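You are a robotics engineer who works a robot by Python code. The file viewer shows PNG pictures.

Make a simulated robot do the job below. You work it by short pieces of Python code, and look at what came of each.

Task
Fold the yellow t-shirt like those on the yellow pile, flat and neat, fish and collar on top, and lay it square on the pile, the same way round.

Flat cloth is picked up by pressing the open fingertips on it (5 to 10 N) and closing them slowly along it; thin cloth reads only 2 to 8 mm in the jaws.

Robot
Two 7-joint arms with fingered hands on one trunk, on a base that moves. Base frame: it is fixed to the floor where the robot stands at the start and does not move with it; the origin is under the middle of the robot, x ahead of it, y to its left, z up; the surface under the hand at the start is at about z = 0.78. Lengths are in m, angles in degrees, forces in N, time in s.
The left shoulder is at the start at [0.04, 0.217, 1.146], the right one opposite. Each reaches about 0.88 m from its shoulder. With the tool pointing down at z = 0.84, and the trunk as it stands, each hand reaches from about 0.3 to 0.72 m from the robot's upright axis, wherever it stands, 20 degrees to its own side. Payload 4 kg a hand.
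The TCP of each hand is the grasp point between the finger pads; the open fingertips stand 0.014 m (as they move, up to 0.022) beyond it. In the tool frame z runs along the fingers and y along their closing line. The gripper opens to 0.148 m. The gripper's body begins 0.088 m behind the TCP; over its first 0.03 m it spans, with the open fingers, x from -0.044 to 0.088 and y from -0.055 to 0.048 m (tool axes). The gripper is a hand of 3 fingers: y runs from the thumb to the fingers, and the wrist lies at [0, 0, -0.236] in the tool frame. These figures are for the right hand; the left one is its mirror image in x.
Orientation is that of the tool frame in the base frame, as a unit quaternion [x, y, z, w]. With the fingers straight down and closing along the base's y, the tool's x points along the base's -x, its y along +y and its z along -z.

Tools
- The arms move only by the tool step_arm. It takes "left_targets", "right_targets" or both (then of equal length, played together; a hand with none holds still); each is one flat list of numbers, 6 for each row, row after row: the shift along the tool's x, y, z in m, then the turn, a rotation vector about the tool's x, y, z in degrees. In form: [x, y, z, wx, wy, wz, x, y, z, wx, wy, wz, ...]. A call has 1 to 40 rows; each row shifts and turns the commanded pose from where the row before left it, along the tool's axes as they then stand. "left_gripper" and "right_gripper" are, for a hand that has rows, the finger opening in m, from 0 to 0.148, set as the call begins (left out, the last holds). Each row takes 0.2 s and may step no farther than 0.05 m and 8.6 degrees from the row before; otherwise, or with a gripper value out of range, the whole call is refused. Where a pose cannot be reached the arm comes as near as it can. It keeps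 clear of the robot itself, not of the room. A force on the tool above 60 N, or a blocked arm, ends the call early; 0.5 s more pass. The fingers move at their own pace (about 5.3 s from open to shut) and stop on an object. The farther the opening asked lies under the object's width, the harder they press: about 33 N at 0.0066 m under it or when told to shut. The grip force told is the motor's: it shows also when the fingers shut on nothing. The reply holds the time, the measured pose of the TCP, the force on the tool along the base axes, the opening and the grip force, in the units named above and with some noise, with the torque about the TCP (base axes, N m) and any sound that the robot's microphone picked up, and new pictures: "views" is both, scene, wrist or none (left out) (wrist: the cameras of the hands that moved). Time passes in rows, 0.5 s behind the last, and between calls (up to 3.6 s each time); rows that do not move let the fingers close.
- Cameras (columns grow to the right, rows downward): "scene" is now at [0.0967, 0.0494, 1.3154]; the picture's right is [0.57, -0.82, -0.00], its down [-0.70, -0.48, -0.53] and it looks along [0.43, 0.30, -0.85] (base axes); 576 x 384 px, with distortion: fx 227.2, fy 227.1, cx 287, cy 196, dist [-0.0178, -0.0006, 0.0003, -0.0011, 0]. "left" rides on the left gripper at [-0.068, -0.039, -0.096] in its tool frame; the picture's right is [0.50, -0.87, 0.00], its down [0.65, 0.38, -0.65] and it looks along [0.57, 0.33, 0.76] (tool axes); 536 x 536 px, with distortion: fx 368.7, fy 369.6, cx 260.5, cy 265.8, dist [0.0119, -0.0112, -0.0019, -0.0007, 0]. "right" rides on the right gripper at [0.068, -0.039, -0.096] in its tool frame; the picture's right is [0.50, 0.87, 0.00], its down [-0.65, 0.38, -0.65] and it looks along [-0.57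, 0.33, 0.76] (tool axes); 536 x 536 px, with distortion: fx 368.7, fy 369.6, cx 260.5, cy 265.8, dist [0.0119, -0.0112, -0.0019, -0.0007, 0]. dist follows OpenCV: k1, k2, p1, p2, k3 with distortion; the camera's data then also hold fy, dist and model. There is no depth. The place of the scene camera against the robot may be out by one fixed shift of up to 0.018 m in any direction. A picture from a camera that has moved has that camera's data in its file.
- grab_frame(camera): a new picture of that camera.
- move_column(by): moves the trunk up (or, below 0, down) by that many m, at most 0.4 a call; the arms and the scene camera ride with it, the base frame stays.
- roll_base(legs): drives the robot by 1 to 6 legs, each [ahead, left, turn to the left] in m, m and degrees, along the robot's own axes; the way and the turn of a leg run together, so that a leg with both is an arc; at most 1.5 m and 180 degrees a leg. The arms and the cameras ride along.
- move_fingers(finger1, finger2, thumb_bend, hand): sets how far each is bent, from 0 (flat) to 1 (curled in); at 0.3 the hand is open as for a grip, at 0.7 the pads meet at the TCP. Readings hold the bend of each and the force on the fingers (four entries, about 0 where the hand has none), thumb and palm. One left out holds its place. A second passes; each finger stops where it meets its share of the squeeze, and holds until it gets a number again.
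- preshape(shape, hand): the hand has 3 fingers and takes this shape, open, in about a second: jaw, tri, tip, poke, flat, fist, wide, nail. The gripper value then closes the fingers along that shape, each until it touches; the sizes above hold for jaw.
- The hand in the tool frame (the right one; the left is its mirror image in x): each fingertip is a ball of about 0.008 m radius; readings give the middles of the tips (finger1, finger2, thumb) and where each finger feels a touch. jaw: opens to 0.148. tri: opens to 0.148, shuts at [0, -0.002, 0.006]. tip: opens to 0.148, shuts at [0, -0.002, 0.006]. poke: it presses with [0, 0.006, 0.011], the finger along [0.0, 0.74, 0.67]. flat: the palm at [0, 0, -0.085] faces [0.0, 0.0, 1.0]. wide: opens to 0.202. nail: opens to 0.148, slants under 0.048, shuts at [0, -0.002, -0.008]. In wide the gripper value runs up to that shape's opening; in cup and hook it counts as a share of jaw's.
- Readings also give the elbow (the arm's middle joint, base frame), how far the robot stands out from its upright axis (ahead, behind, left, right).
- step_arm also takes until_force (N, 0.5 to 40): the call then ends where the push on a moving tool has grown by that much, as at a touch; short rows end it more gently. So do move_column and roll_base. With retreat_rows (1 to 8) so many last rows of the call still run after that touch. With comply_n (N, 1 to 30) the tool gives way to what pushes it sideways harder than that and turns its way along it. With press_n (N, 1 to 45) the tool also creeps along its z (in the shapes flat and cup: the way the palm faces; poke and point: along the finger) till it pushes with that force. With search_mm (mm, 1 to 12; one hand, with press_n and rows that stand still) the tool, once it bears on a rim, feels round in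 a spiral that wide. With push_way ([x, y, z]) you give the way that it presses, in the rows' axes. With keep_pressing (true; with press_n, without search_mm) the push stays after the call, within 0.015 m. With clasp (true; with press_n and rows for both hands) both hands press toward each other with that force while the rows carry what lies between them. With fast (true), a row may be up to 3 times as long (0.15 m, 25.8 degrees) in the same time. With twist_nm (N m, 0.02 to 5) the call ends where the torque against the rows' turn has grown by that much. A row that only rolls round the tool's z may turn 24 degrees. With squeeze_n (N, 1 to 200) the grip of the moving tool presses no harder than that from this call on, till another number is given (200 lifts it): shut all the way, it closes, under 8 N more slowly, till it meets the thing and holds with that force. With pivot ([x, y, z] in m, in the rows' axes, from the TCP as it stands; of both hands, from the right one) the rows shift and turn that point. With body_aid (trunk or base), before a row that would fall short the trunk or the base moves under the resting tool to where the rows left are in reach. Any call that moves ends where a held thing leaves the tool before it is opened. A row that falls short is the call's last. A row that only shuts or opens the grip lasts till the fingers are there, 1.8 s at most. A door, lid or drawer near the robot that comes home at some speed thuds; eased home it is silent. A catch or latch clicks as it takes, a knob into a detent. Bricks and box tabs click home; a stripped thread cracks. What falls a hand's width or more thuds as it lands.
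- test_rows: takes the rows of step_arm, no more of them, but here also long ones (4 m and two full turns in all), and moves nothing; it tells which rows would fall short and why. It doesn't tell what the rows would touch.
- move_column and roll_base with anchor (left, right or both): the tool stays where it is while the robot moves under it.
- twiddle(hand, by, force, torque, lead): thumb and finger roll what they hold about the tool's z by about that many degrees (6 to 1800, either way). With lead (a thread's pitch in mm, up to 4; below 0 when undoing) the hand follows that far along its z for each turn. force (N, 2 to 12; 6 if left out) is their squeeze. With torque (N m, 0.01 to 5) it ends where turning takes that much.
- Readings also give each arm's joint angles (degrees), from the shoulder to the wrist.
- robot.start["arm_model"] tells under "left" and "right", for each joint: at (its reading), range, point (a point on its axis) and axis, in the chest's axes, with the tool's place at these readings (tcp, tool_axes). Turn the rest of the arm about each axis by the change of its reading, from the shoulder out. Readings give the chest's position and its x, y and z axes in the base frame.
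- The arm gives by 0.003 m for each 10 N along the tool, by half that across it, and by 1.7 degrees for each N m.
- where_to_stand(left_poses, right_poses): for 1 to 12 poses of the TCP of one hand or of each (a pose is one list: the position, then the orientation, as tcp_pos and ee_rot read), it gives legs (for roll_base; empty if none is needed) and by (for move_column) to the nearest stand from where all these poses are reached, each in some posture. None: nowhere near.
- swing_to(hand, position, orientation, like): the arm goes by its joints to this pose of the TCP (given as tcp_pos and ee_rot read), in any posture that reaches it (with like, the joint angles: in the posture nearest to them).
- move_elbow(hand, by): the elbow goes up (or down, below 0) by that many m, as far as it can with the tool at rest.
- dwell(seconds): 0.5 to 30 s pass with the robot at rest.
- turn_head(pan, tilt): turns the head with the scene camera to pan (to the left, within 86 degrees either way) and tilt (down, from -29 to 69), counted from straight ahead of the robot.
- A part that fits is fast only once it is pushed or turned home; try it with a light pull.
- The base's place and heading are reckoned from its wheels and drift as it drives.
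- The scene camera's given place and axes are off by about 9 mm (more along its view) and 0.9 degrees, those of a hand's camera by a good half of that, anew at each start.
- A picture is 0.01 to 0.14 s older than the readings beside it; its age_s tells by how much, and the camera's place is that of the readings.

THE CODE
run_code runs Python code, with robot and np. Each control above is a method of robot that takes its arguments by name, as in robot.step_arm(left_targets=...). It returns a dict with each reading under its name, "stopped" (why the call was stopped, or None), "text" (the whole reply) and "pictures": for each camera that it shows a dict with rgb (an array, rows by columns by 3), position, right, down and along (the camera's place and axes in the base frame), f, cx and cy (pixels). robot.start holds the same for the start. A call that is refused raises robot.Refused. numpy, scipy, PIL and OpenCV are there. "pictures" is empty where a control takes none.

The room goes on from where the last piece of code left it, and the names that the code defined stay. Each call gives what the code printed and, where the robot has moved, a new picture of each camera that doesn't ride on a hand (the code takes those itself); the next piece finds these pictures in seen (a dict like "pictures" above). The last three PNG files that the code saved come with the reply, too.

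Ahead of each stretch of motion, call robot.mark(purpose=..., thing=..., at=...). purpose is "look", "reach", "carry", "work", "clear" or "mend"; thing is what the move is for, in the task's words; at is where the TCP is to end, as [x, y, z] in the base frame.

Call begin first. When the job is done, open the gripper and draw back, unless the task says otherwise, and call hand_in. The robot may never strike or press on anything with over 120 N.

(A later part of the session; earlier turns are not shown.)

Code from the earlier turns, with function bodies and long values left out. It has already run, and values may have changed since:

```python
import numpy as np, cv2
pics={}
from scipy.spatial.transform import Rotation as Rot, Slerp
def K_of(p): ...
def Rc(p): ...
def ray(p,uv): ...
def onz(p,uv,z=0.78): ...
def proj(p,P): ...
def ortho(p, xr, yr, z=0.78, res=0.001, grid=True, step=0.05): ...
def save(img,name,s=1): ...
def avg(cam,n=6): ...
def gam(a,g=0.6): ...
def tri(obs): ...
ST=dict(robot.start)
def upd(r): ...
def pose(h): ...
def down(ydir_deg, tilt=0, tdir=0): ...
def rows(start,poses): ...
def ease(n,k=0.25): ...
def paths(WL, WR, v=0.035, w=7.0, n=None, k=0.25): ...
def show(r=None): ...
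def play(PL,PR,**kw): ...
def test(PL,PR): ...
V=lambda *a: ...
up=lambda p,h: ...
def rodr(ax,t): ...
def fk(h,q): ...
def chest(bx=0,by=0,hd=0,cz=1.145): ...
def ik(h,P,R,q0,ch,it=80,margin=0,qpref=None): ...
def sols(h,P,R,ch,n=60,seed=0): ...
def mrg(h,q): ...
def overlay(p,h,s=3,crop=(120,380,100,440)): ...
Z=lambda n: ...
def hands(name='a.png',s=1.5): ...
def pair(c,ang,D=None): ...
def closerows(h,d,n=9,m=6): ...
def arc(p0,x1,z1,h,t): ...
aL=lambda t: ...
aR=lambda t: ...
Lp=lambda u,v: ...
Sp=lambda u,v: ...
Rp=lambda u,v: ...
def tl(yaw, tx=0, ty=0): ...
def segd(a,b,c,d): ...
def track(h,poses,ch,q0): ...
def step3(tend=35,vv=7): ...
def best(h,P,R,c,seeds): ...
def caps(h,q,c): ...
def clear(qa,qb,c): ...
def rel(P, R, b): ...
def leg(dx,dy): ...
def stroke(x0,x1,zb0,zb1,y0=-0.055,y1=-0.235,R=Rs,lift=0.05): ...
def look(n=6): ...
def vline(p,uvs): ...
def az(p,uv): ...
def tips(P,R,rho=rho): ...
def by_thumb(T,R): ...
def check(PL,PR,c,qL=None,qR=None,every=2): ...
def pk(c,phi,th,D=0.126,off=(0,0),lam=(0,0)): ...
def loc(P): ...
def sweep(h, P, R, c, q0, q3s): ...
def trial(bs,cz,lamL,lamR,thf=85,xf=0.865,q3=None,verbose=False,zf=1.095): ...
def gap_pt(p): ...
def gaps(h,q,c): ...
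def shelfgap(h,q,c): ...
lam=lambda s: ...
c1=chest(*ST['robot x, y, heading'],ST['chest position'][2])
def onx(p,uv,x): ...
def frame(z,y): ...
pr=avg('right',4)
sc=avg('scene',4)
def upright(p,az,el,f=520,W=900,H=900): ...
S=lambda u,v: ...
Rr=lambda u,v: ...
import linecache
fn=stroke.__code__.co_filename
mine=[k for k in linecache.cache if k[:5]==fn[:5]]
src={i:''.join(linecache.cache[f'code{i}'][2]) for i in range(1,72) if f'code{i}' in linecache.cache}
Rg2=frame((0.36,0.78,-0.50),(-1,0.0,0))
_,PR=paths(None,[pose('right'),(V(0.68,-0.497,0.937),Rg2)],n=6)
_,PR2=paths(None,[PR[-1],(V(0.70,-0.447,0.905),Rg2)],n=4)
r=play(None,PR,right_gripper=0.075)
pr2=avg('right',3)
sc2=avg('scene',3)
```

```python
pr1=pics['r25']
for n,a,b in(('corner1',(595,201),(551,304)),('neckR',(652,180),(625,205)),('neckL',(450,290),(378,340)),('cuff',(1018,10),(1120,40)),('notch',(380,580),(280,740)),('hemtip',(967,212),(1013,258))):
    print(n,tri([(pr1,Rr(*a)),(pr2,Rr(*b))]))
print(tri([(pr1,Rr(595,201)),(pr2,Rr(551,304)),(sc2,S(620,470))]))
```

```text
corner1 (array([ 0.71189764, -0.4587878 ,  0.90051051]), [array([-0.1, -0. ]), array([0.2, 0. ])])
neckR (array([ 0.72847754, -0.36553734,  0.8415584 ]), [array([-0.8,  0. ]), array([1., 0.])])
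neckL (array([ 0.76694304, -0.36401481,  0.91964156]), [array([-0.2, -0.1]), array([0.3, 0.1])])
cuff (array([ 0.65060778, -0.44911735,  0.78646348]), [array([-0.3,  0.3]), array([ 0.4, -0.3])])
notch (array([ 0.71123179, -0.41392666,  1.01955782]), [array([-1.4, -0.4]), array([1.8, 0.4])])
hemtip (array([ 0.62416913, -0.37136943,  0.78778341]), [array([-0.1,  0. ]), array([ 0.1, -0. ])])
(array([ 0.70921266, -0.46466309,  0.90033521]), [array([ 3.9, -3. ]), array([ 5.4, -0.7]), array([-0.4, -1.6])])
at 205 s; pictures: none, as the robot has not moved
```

```python
G=V(0.703,-0.441,0.909)
_,PR=paths(None,[pose('right'),(G,Rg2)],n=4)
PR=PR+[PR[-1]]*11
r=play(None,PR,right_gripper=0.0);show(r);print(ST['right_fingertips'],ST['right_bend'])
pr2=avg('right',3);sc2=avg('scene',2)
save(pr2['rgb'],'a.png',2.2);save(gam(sc2['rgb'][110:270,200:400],0.8),'b.png',6)
```

```text
stopped: None t 208.5
left [0.692, -0.3574, 1.0921] z-axis [ 0.96 -0.16 -0.22] F [-2.7, -1.9, 1.1] open 0.0 grip 33.3 q [116.2, 15.2, -100.4, 99.8, 64.2, -94.2, -59.1] elb [0.43, -0.04, 1.168]
right [0.7037, -0.4408, 0.9085] z-axis [ 0.37  0.78 -0.5 ] F [1.5, -0.4, -0.2] open 0.0 grip 33.0 q [79.8, 26.0, -59.8, 56.2, -88.7, 77.5, 1.7] elb [0.345, -0.672, 0.969]
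base [0.0239, -0.2651, -9.1] chest [0.0308, -0.2669, 1.0129]
   left_mean force : [-2.71, -1.77, 0.8]
   right_mean force : [1.53, -0.25, -0.14]
   right joints allow a turn about the tool's z of : [170.0, -170.0]
[[0.0046, 0.0037, 0.0073], [-0.0048, 0.0028, 0.0067], [-0.0003, -0.0053, 0.0066]] [0.7, 0.7, 0.7]
at 209 s; pictures: scene, a.png, b.png
```

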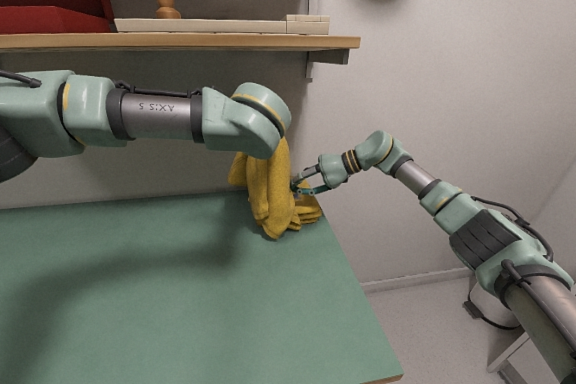

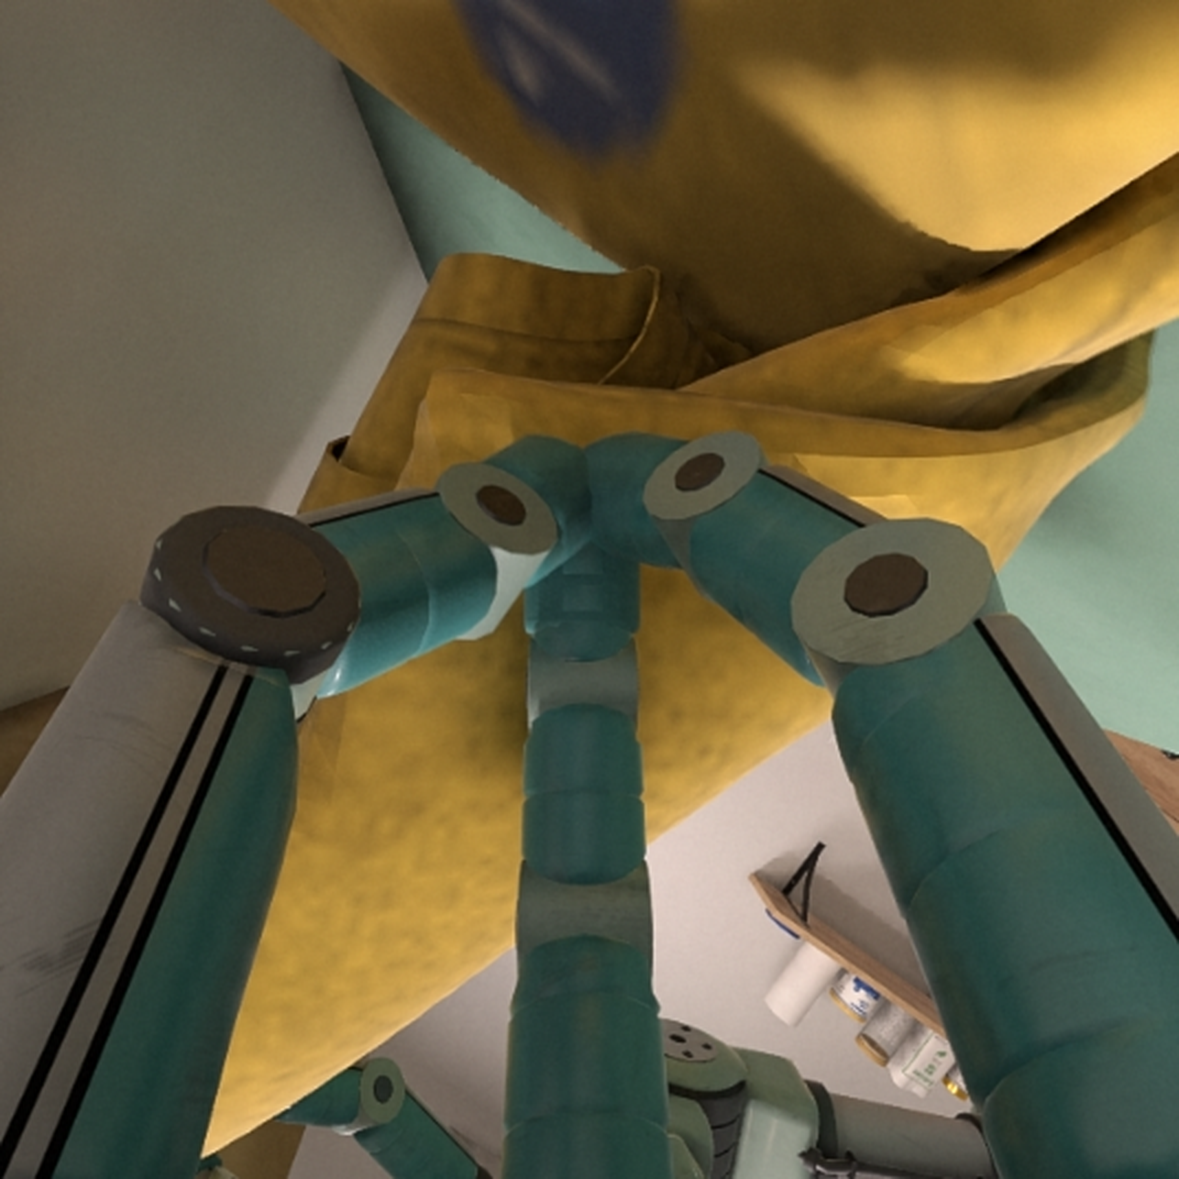

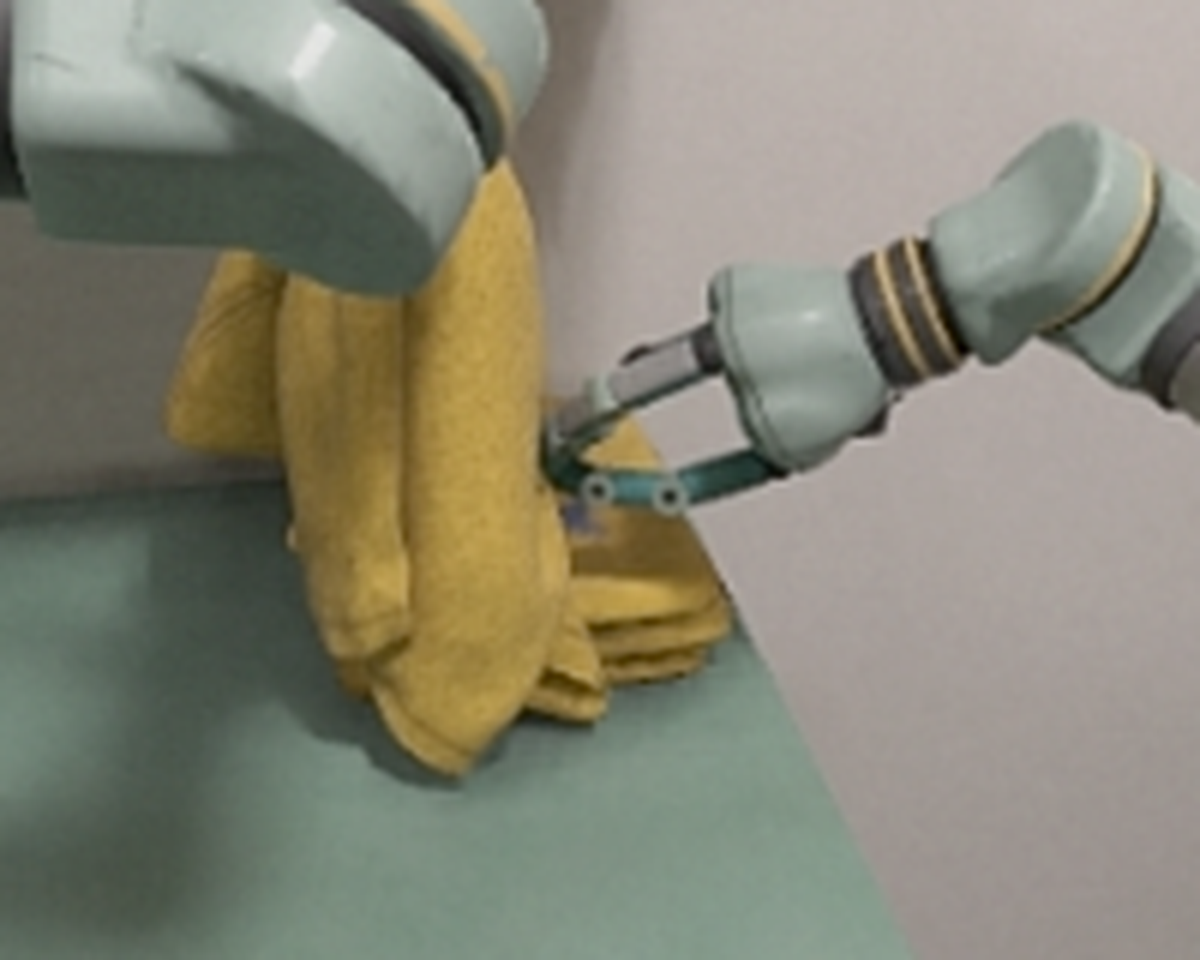

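```python
def left_at(P,phi,th,lam=-8): return (V(*P),pk((0,0,0),phi,th,lam=(lam,0))[0][1])
Rg3=frame((0.05,0.9,-0.42),(-1,0.05,0))
WL=[pose('left'),left_at((0.675,-0.352,1.10),-4,76),left_at((0.60,-0.338,1.125),-22,68),left_at((0.54,-0.33,1.135),-36,62)]
WR=[pose('right'),(V(0.675,-0.505,0.945),Rg2),(V(0.585,-0.535,0.98),frame((0.2,0.86,-0.46),(-1,0,0))),(V(0.50,-0.525,0.99),Rg3)]
PL,PR=paths(WL,WR,v=0.02,w=5);print(len(PL))
qq=check(PL,PR,c1,every=3);test(PL,PR)
```

```text
17
0 [ 0.697 -0.402  1.002] e 0.000 0.000 shelf 0.057 0.115 arm 0.110 [ 116   16 -101   99   64  -93  -60] [ 80  25 -60  53 -88  79  -1]
3 [ 0.688 -0.42   1.013] e 0.000 0.000 shelf 0.056 0.121 arm 0.126 [ 116   17 -100  101   65  -92  -61] [ 82  29 -60  53 -87  83  -4]
6 [ 0.66  -0.432  1.03 ] e 0.000 0.000 shelf 0.053 0.138 arm 0.152 [118  21 -98 105  69 -88 -67] [ 83  34 -60  57 -85  89  -5]
9 [ 0.609 -0.437  1.049] e 0.000 0.000 shelf 0.063 0.148 arm 0.183 [122  28 -94 112  76 -80 -78] [ 83  41 -59  64 -82  96  -6]
12 [ 0.559 -0.434  1.058] e 0.000 0.000 shelf 0.079 0.165 arm 0.197 [124  33 -90 116  86 -73 -91] [ 81  46 -57  74 -78  99  -3]
15 [ 0.526 -0.429  1.062] e 0.000 0.000 shelf 0.091 0.183 arm 0.199 [ 125   36  -88  117   94  -69 -100] [ 79  50 -55  81 -75 100   0]
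16 [ 0.52  -0.428  1.062] e 0.000 0.000 shelf 0.093 0.186 arm 0.199 [ 125   36  -87  117   95  -69 -101] [ 78  50 -55  82 -74 100   0]
every row is in reach
at 211 s; pictures: scene
```

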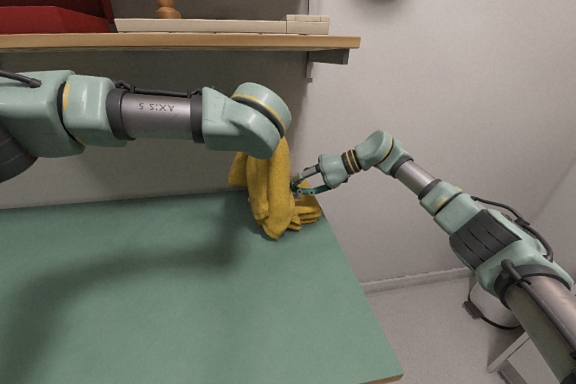

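```python
robot.mark(purpose='mend',thing='side seam of the hanging yellow t-shirt',at=[0.50,-0.525,0.99])
r=play(PL,PR,right_gripper=0.10);show(r)
upd(robot.dwell(seconds=1.0))
pr2=avg('right',4);sc2=avg('scene',4);pl2=avg('left',2)
save(pr2['rgb'],'a.png',2.2);save(gam(sc2['rgb'][110:350,200:440],0.8),'b.png',5)
save(gam(upright(pr2,100,-5,f=650,W=1200,H=1200),0.85),'c.png',1)
pics['r27']=pr2;pics['s27']=sc2
```

```text
stopped: None t 215.3
left [0.5399, -0.3306, 1.1352] z-axis [ 0.62 -0.62 -0.48] F [-0.6, -2.5, 0.9] open 0.0 grip 32.7 q [124.8, 35.7, -86.1, 116.8, 95.7, -69.8, -101.1] elb [0.38, 0.09, 1.195]
right [0.4995, -0.5258, 0.99] z-axis [ 0.04  0.9  -0.42] F [2.6, -0.2, 0.2] open 0.0978 grip 0.1 q [78.7, 51.6, -55.2, 83.3, -73.4, 99.7, 0.4] elb [0.233, -0.79, 0.982]
base [0.0239, -0.2651, -9.1] chest [0.0298, -0.2668, 1.0129]
   left joints allow a turn about the tool's z of : [70.0, -270.0]
   right joints allow a turn about the tool's z of : [180.0, -170.0]
at 216 s; pictures: scene, a.png, b.png, c.png
```

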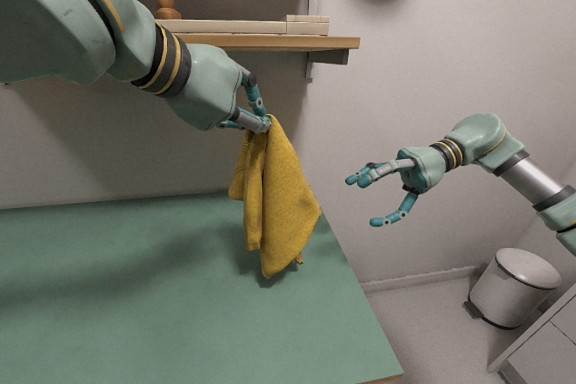

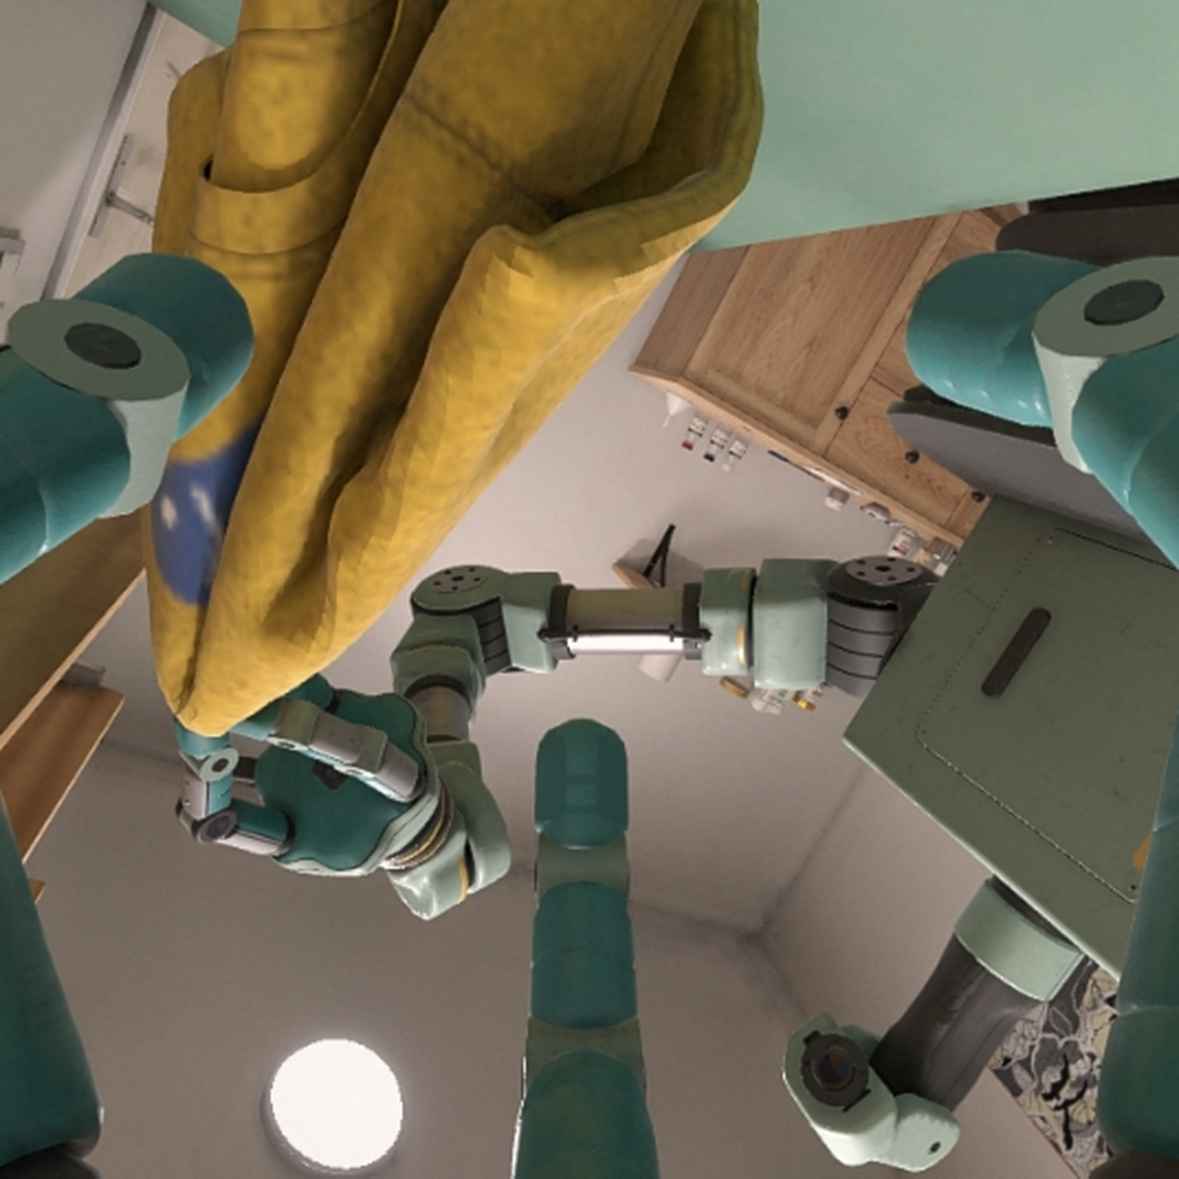

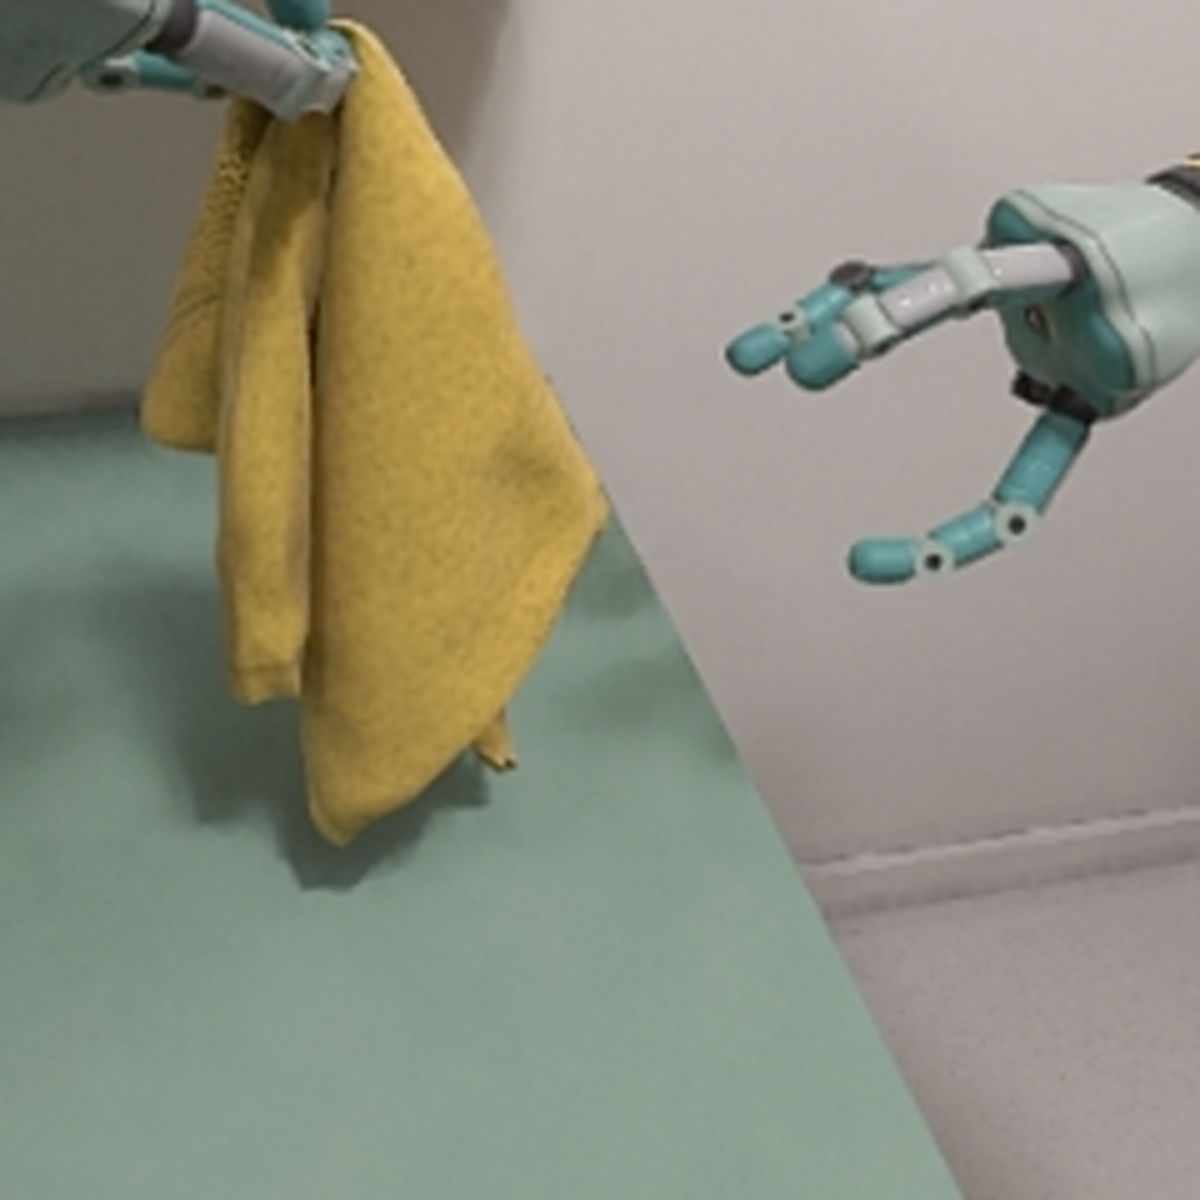

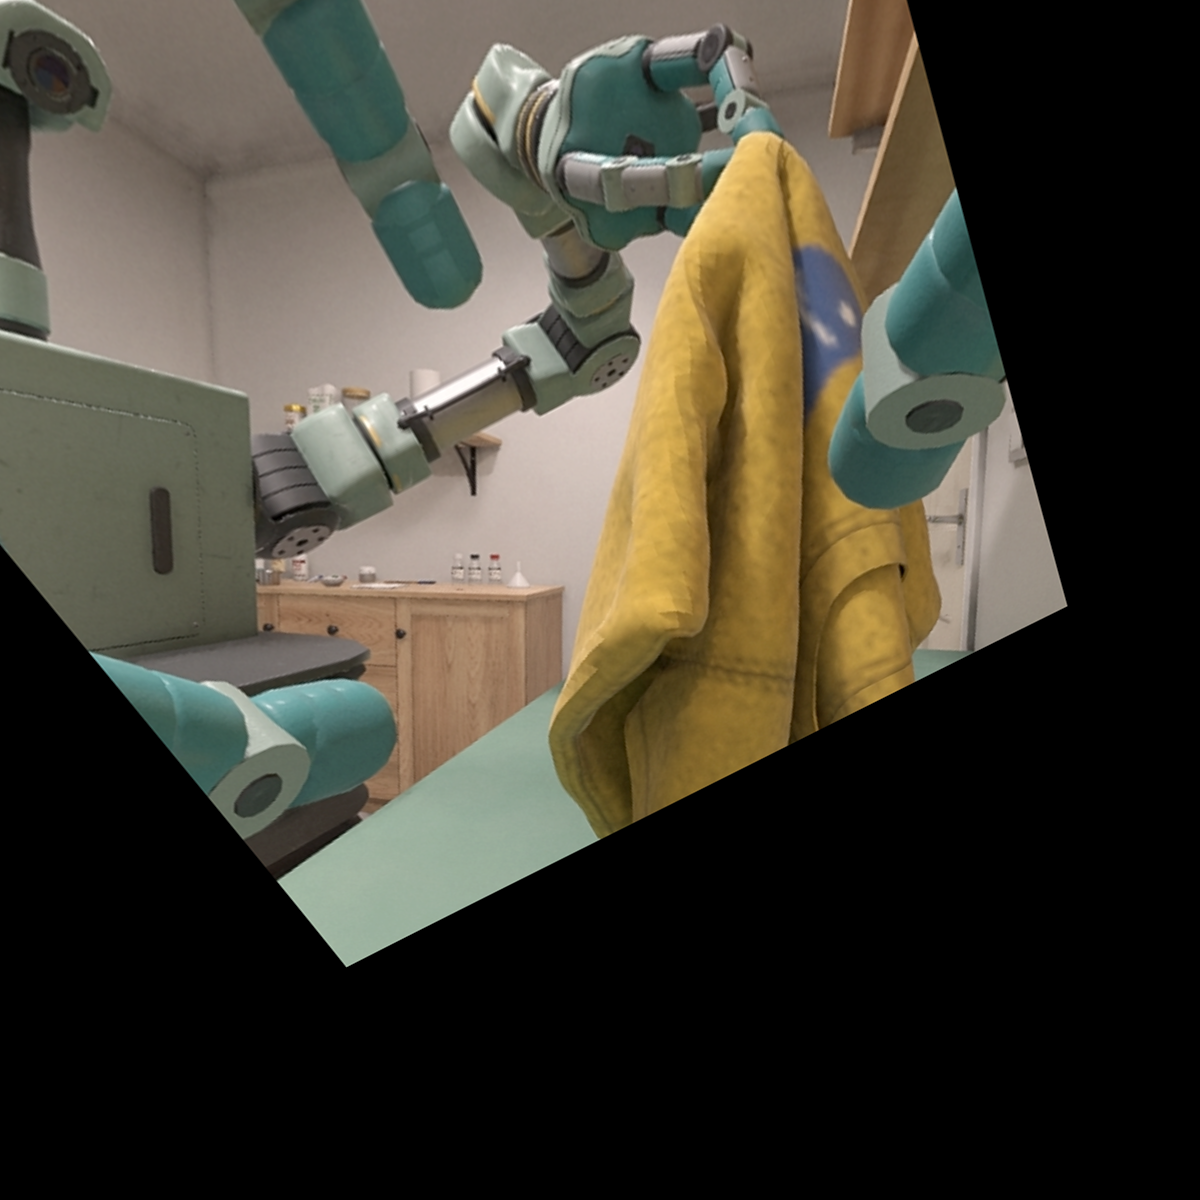

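```python
S5=lambda u,v:(u/5+200,v/5+110)
C,e=tri([(pr2,Rr(503,232)),(sc2,S5(606,515))]);print(C,e)
print('ridge pt',tri([(pr2,Rr(350,500)),(sc2,S5(505,280))]),'seam pt',tri([(pr2,Rr(752,170)),(sc2,S5(490,725))]))
G=C+V(-0.002,0.027,0.010)
T=tips(G,Rg3,0.058);print(T.round(3))
im=cv2.resize(pr2['rgb'],None,fx=2.2,fy=2.2);im2=cv2.resize(gam(sc2['rgb'][110:350,200:440],0.8),None,fx=4.9125,fy=4.9125)
for P,c in [(t,(255,0,0)) for t in T]+[(G+Rg3.apply([0,0,.006]),(0,0,255))]:
    cv2.circle(im,tuple(int(x) for x in proj(pr2,[P])[0]*2.2),8,c,-1);cv2.circle(im2,tuple(int(x) for x in (proj(sc2,[P])[0]-[200,110])*4.9125),8,c,-1)
save(np.hstack([im,im2[:im.shape[0]]]),'a.png',0.75)
```

```text
[ 0.52511141 -0.45015507  0.943272  ] [array([ 2.3, -1. ]), array([-0.2, -0.5])]
ridge pt (array([ 0.53706775, -0.40480715,  1.03537709]), [array([-15.2,  14.1]), array([-0.8,  6.9])]) seam pt (array([ 0.46792722, -0.38742016,  0.88696403]), [array([-3.9,  0.8]), array([0.7, 1.1])])
[[ 0.493 -0.437  0.905]
 [ 0.496 -0.395  0.996]
 [ 0.581 -0.421  0.951]]
at 216 s; pictures: a.png
```

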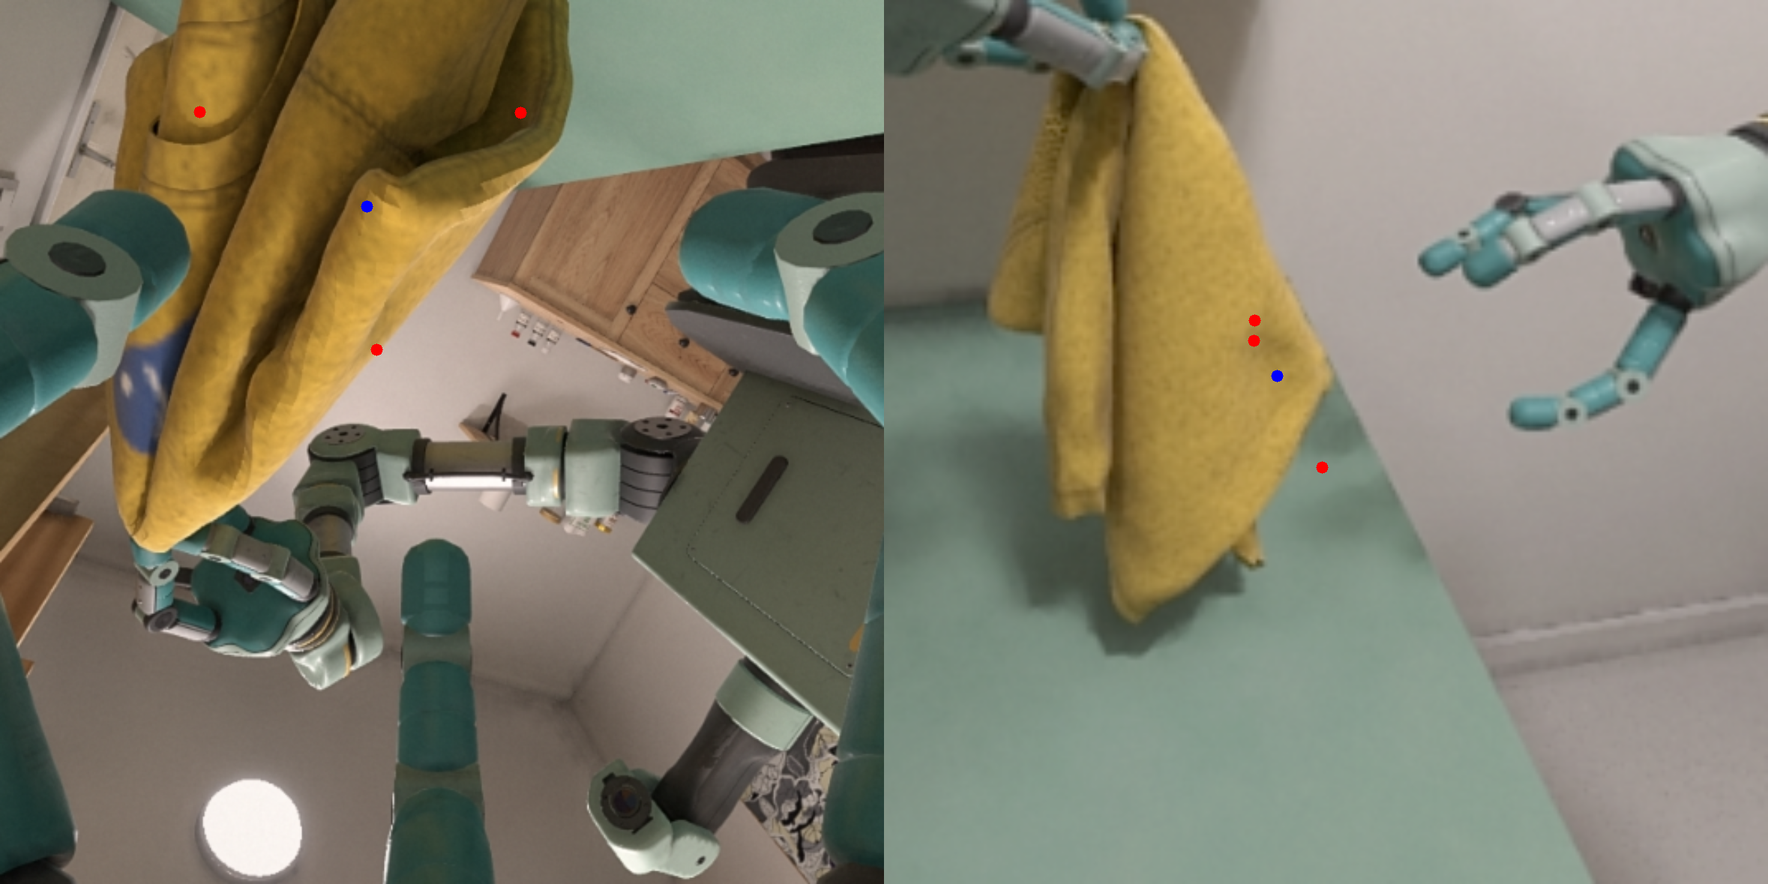

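```python
G=V(0.512,-0.424,0.956)
robot.mark(purpose='mend',thing='side seam of the hanging yellow t-shirt',at=list(map(float,G)))
_,PR=paths(None,[pose('right'),(V(0.506,-0.47,0.972),Rg3),(G,Rg3)],n=6)
r=play(None,PR);show(r)
pr3=avg('right',1)
_,PR=paths(None,[pose('right'),(G+V(0.004,0.003,0),Rg3)],n=16)
r=play(None,PR+[PR[-1]]*3,right_gripper=0.0);show(r);print(ST['right_fingertips'],ST['right_bend'])
pr2=avg('right',3);sc2=avg('scene',2)
save(np.hstack([pr3['rgb'],pr2['rgb']]),'a.png',1.6);save(gam(sc2['rgb'][110:350,200:440],0.8),'b.png',4)
```

```text
stopped: None t 218.9
left [0.5399, -0.3302, 1.1352] z-axis [ 0.62 -0.62 -0.48] F [-0.8, -2.0, 0.6] open 0.0 grip 33.1 q [124.9, 35.7, -86.1, 116.8, 95.7, -69.8, -101.1] elb [0.38, 0.09, 1.195]
right [0.5131, -0.4244, 0.955] z-axis [ 0.05  0.91 -0.42] F [1.6, -0.7, -0.5] open 0.0978 grip 0.0 q [73.9, 43.7, -55.3, 93.1, -75.8, 82.9, 15.7] elb [0.268, -0.759, 0.952]
base [0.0238, -0.2651, -9.1] chest [0.0299, -0.2665, 1.013]
   right joints allow a turn about the tool's z of : [160.0, -180.0]
stopped: None t 227.1
left [0.5399, -0.3302, 1.1352] z-axis [ 0.62 -0.62 -0.48] F [-0.7, -2.4, 0.8] open 0.0 grip 33.3 q [124.9, 35.7, -86.1, 116.8, 95.7, -69.8, -101.1] elb [0.38, 0.09, 1.195]
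right [0.5153, -0.4213, 0.9561] z-axis [ 0.05  0.91 -0.42] F [1.5, -0.8, -1.0] open 0.0 grip 32.8 q [74.2, 43.1, -55.4, 92.7, -76.0, 82.8, 15.9] elb [0.271, -0.756, 0.953]
base [0.0238, -0.2651, -9.1] chest [0.0299, -0.2665, 1.013]
   left_mean force : [-0.63, -2.22, 0.77]
   right_mean force : [1.69, -0.58, -0.74]
   right joints allow a turn about the tool's z of : [160.0, -180.0]
[[0.0083, 0.0049, 0.0072], [-0.0074, 0.0054, 0.0072], [-0.0003, -0.0094, 0.0074]] [0.69, 0.69, 0.7]
at 227 s; pictures: scene, a.png, b.png
```

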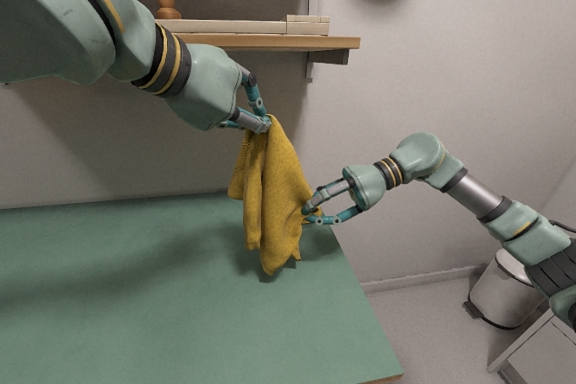

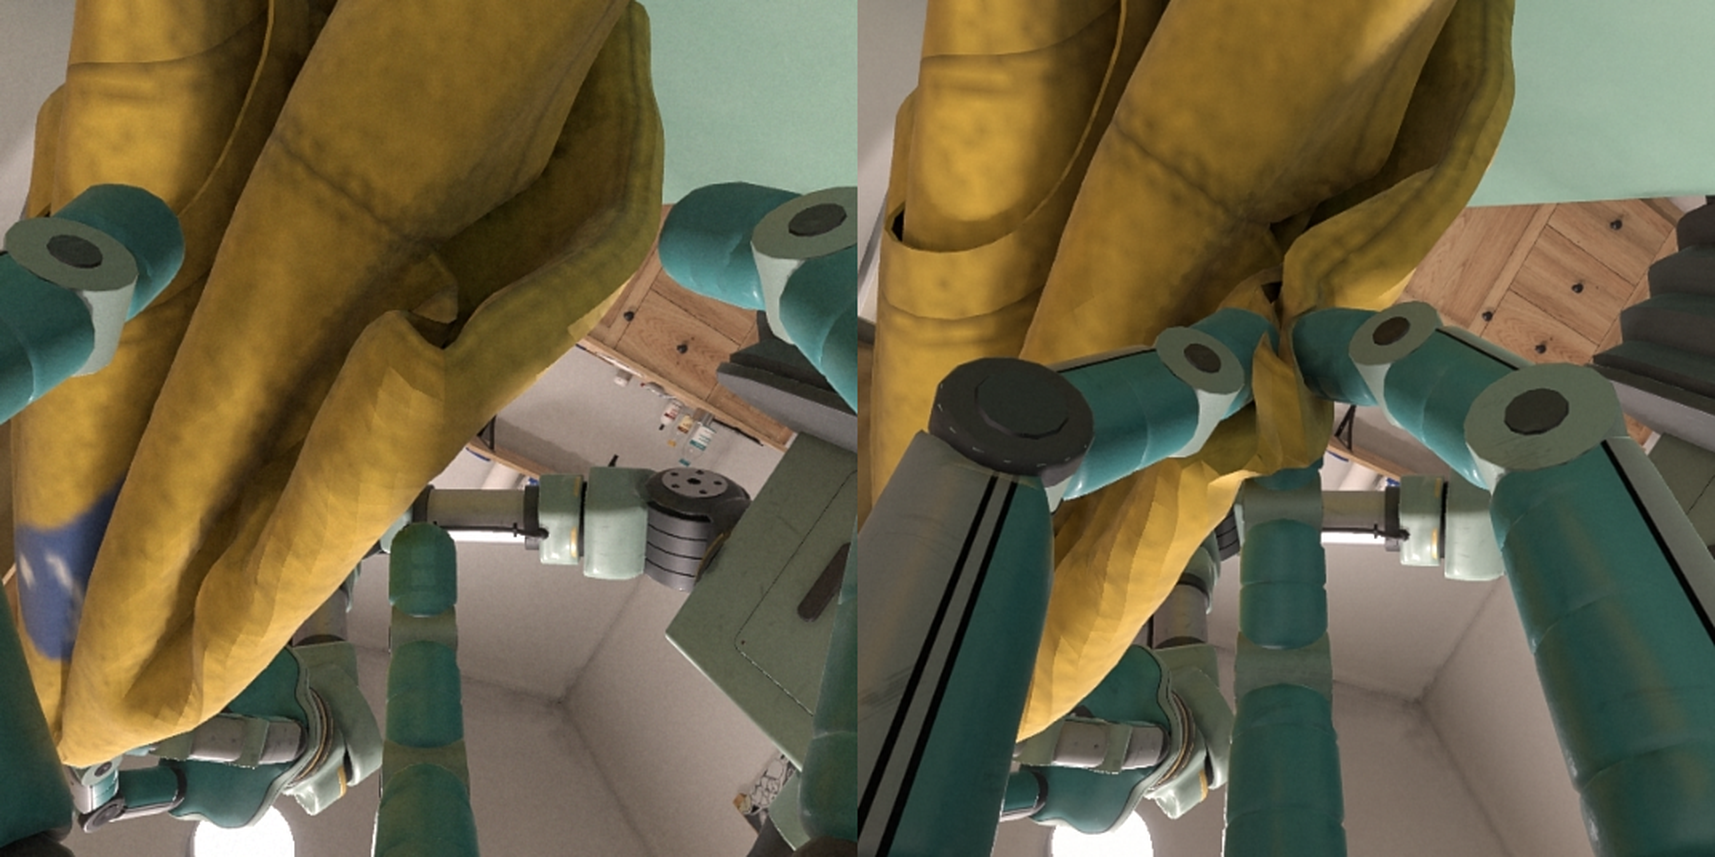

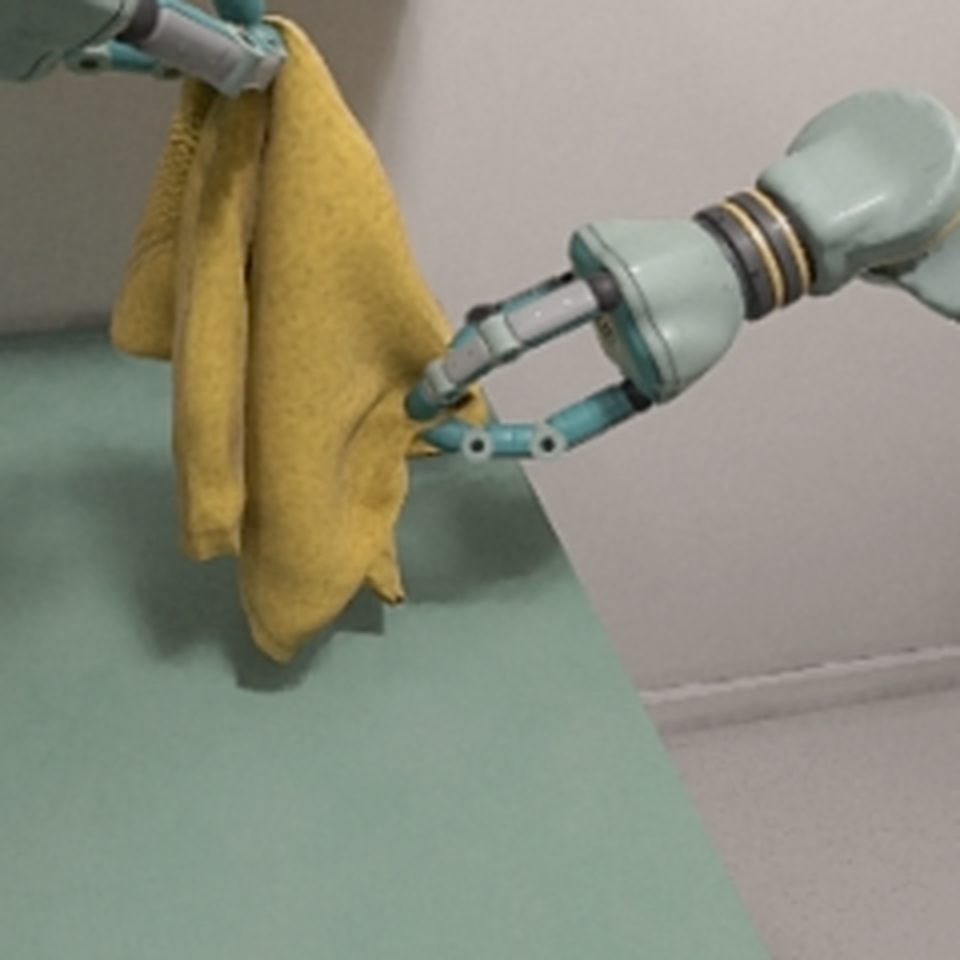

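```python
def ori(h,phi,th,lam=0): return pk((0,0,0),phi,th,lam=(lam,lam))[0 if h=='left' else 1][1]
def turnabout(PR_,b,ang):
    Rz=Rot.from_euler('z',ang,degrees=True);o=V(b[0],b[1],0);return (Rz.apply(PR_[0]-o)+o,Rz*PR_[1])
BS=tuple(ST['robot x, y, heading']);HD=29;cz=ST['chest position'][2]
H0L=(V(0.395,-0.085,1.14),ori('left',40,40,-5));H0R=(V(0.548,-0.205,1.11),ori('right',58,35,8))
A0L=turnabout(H0L,BS,BS[2]-HD);A0R=turnabout(H0R,BS,BS[2]-HD);print(A0L[0],A0R[0],np.linalg.norm(A0L[0]-A0R[0]))
def arcR(L0,R0,L1,R1,t):
    a=R0[0]-L0[0];b=R1[0]-L1[0];d=a*(1-t)+b*t;d*=((1-t)*np.linalg.norm(a)+t*np.linalg.norm(b))/np.linalg.norm(d)
    S=lambda x,y:Slerp([0,1],Rot.concatenate([x,y]))(t)
    l=L0[0]*(1-t)+L1[0]*t;return (l,S(L0[1],L1[1])),(l+d,S(R0[1],R1[1]))
KK=[arcR(pose('left'),pose('right'),A0L,A0R,t) for t in(.25,.5,.75,1)]
PL,PR=paths([pose('left')]+[k[0] for k in KK],[pose('right')]+[k[1] for k in KK],v=0.02,w=5);print(len(PL))
c1=chest(*BS,cz);qq=check(PL,PR,c1,every=4);test(PL,PR)
print('turn',[ (hd,round(shelfgap('right',qq[1],chest(BS[0],BS[1],hd,cz)),3),round(shelfgap('left',qq[0],chest(BS[0],BS[1],hd,cz)),3)) for hd in(-9,0,10,20,29)])
c2=chest(BS[0],BS[1],HD,cz)
WL=[H0L,(V(0.425,-0.085,1.06),ori('left',52,32,-3)),(V(0.448,-0.05,0.96),ori('left',68,22,0))]
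WR=[H0R,(V(0.597,-0.17,1.05),ori('right',72,42,5)),(V(0.64,-0.06,0.97),ori('right',88,45,0))]
P2L,P2R=paths(WL,WR,v=0.02,w=5);q2=check(P2L,P2R,c2,*qq,every=3)
WL=[WL[-1],(V(0.452,-0.01,0.89),ori('left',76,15,0)),(V(0.455,0.035,0.825),ori('left',84,8,0))]
WR=[WR[-1],(V(0.645,0.01,0.895),ori('right',90,38,0)),(V(0.648,0.075,0.825),ori('right',90,32,-5))]
P3L,P3R=paths(WL,WR,v=0.02,w=5);q3=check(P3L,P3R,c2,*q2,every=3)
```

```text
[ 0.42703844 -0.35241672  1.14      ] [ 0.47339519 -0.54125541  1.11      ] 0.19674602918483508
16
0 [ 0.525 -0.378  1.047] e 0.000 0.000 shelf 0.096 0.150 arm 0.138 [ 125   36  -87  117   96  -71 -100] [ 75  43 -56  92 -77  84  14]
4 [ 0.506 -0.401  1.06 ] e 0.000 0.000 shelf 0.129 0.140 arm 0.137 [133  30 -91 117 104 -78 -84] [ 84  48 -59  95 -84  90  10]
8 [ 0.484 -0.427  1.085] e 0.000 0.000 shelf 0.162 0.152 arm 0.132 [142  23 -95 115 116 -84 -71] [ 97  51 -63  98 -94  98   3]
12 [ 0.461 -0.443  1.114] e 0.000 0.000 shelf 0.192 0.143 arm 0.119 [150  16 -99 109 131 -88 -62] [ 110   52  -67  102 -104  106   -4]
15 [ 0.45  -0.447  1.125] e 0.000 0.000 shelf 0.203 0.146 arm 0.112 [ 153   13 -100  107  137  -90  -59] [ 115   52  -69  104 -108  108   -6]
every row is in reach
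turn [(-9, np.float64(0.145), np.float64(0.203)), (0, np.float64(0.076), np.float64(0.199)), (10, np.float64(0.036), np.float64(0.205)), (20, np.float64(0.015), np.float64(0.223)), (29, np.float64(0.011), np.float64(0.247))]
0 [ 0.475 -0.144  1.119] e 0.000 0.000 shelf 0.245 0.007 arm 0.112 [ 152   12 -101  107  136  -89  -58] [ 114   52  -69  104 -108  106   -7]
3 [ 0.499 -0.135  1.079] e 0.000 0.000 shelf 0.237 0.022 arm 0.110 [ 148    9 -105  107  134  -86  -52] [ 106   53  -67  102 -106   97  -14]
6 [ 0.52  -0.118  1.035] e 0.000 0.000 shelf 0.241 -0.001 arm 0.106 [ 144    6 -109  107  132  -82  -45] [  98   51  -67   98 -105   89  -23]
9 [ 0.536 -0.09   0.996] e 0.000 0.000 shelf 0.243 0.003 arm 0.103 [ 140    6 -112  107  128  -78  -39] [  93   46  -67   91 -104   83  -30]
12 [ 0.543 -0.06   0.969] e 0.000 0.000 shelf 0.235 0.022 arm 0.103 [ 137    7 -115  107  126  -75  -36] [  91   40  -68   84 -103   80  -36]
13 [ 0.544 -0.055  0.965] e 0.000 0.000 shelf 0.234 0.025 arm 0.103 [ 136    7 -116  107  126  -74  -35] [  90   39  -68   83 -103   79  -37]
0 [ 0.544 -0.051  0.96 ] e 0.000 0.000 shelf 0.234 0.028 arm 0.102 [ 136    7 -116  108  125  -74  -35] [  90   38  -69   83 -103   79  -38]
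3 [ 0.546 -0.028  0.928] e 0.000 0.000 shelf 0.234 0.052 arm 0.100 [ 132    9 -118  108  122  -71  -33] [  89   33  -71   77 -105   79  -39]
6 [0.549 0.003 0.888] e 0.000 0.000 shelf 0.239 0.082 arm 0.099 [ 127   12 -121  108  118  -68  -31] [  88   25  -74   69 -107   78  -42]
9 [0.551 0.035 0.849] e 0.000 0.000 shelf 0.250 0.116 arm 0.094 [ 123   15 -123  107  114  -65  -29] [  87   18  -78   62 -111   75  -40]
12 [0.552 0.055 0.825] e 0.000 0.000 shelf 0.258 0.138 arm 0.091 [ 119   17 -125  106  112  -63  -29] [  86   13  -80   56 -113   74  -39]
at 227 s; pictures: scene
```

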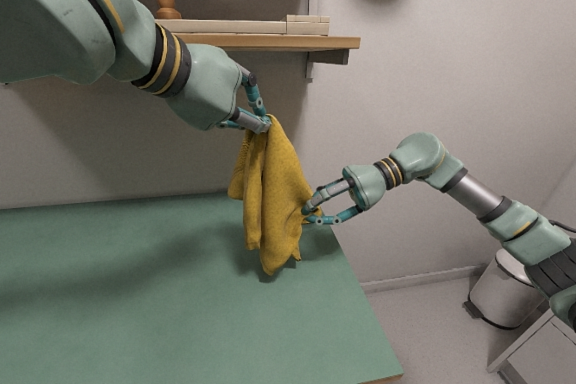

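```python
H0L=(V(0.385,-0.08,1.135),ori('left',38,42,-3));H0R=(V(0.53,-0.208,1.105),ori('right',54,38,-6))
A0L=turnabout(H0L,BS,BS[2]-HD);A0R=turnabout(H0R,BS,BS[2]-HD);print(A0L[0],A0R[0],np.linalg.norm(A0L[0]-A0R[0]))
KK=[arcR(pose('left'),pose('right'),A0L,A0R,t) for t in(.25,.5,.75,1)]
PL,PR=paths([pose('left')]+[k[0] for k in KK],[pose('right')]+[k[1] for k in KK],v=0.02,w=5);print(len(PL))
c1=chest(*BS,cz);qq=check(PL,PR,c1,every=4);test(PL,PR)
print('turn',[ (hd,round(shelfgap('right',qq[1],chest(BS[0],BS[1],hd,cz)),3)) for hd in(-9,0,10,20,29)])
WL=[H0L,(V(0.41,-0.085,1.05),ori('left',50,32,-1)),(V(0.438,-0.05,0.955),ori('left',66,22,0))]
WR=[H0R,(V(0.578,-0.178,1.04),ori('right',66,45,-10)),(V(0.63,-0.065,0.965),ori('right',82,46,-12))]
P2L,P2R=paths(WL,WR,v=0.02,w=5);q2=check(P2L,P2R,c2,*qq,every=3)
```

```text
[ 0.42225427 -0.34231169  1.135     ] [ 0.45737926 -0.53250957  1.105     ] 0.19572685048301375
19
0 [ 0.526 -0.378  1.046] e 0.000 0.000 shelf 0.096 0.150 arm 0.137 [ 125   36  -87  117   96  -70 -100] [ 75  43 -56  92 -77  84  15]
4 [ 0.509 -0.393  1.055] e 0.000 0.000 shelf 0.122 0.142 arm 0.134 [131  33 -90 118 101 -76 -88] [ 83  47 -59  98 -85  87  17]
8 [ 0.487 -0.414  1.073] e 0.000 0.000 shelf 0.155 0.157 arm 0.128 [138  27 -93 118 110 -81 -75] [ 95  51 -64 105 -97  94  16]
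12 [ 0.465 -0.429  1.096] e 0.000 0.000 shelf 0.182 0.165 arm 0.117 [145  22 -96 116 120 -84 -66] [ 109   52  -69  110 -109  103   14]
16 [ 0.445 -0.436  1.115] e 0.000 0.000 shelf 0.205 0.173 arm 0.102 [151  18 -98 113 130 -87 -60] [ 120   50  -74  116 -119  110   13]
18 [ 0.44  -0.437  1.12 ] e 0.000 0.000 shelf 0.211 0.174 arm 0.098 [152  17 -99 113 132 -87 -59] [ 123   50  -76  117 -121  112   12]
every row is in reach
turn [(-9, np.float64(0.174)), (0, np.float64(0.13)), (10, np.float64(0.094)), (20, np.float64(0.073)), (29, np.float64(0.068))]
0 [ 0.461 -0.144  1.114] e 0.000 0.000 shelf 0.260 0.064 arm 0.098 [151  16 -99 113 132 -87 -57] [ 122   50  -75  118 -121  110   12]
3 [ 0.479 -0.139  1.075] e 0.000 0.000 shelf 0.256 0.049 arm 0.096 [ 148   13 -103  113  130  -84  -51] [ 114   53  -75  120 -124  101   11]
6 [ 0.5   -0.126  1.032] e 0.000 0.000 shelf 0.258 0.060 arm 0.092 [ 144   10 -107  113  129  -80  -44] [ 105   54  -74  119 -126   89    9]
9 [ 0.518 -0.102  0.995] e 0.000 0.000 shelf 0.263 0.078 arm 0.089 [ 140    8 -110  112  126  -77  -39] [  99   51  -75  113 -126   80    3]
12 [ 0.53  -0.07   0.968] e 0.000 0.000 shelf 0.251 0.072 arm 0.087 [ 137    8 -114  111  124  -75  -35] [  95   45  -76  105 -124   74   -2]
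14 [ 0.534 -0.058  0.96 ] e 0.000 0.000 shelf 0.247 0.072 arm 0.087 [ 136    9 -114  111  124  -74  -35] [  94   43  -76  102 -124   72   -4]
at 227 s; pictures: scene
```

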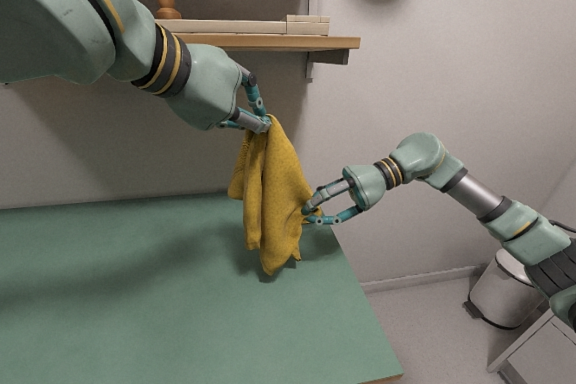

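```python
robot.mark(purpose='mend',thing='yellow t-shirt: spread it to lay it back on the table',at=[0.457,-0.533,1.105])
r=play(PL,PR);show(r)
pl,pr=hands()
sc=avg('scene',3);save(sc['rgb'],'b.png',2.5)
```

```text
stopped: None t 232.3
left [0.422, -0.3432, 1.1352] z-axis [ 0.63 -0.22 -0.74] F [-0.7, -0.3, 0.9] open 0.0 grip 32.9 q [152.4, 16.2, -98.2, 112.4, 132.7, -87.7, -58.3] elb [0.277, -0.011, 1.33]
right [0.4579, -0.5319, 1.1058] z-axis [ 0.64  0.08 -0.77] F [-0.2, 0.4, 0.0] open 0.0 grip 33.0 q [123.7, 49.8, -75.1, 117.6, -121.1, 112.6, 11.9] elb [0.201, -0.775, 1.163]
base [0.0238, -0.2651, -9.1] chest [0.0288, -0.267, 1.0129]
   left joints allow a turn about the tool's z of : [160.0, -250.0]
   right joints allow a turn about the tool's z of : [190.0, -190.0]
at 233 s; pictures: scene, a.png, b.png
```

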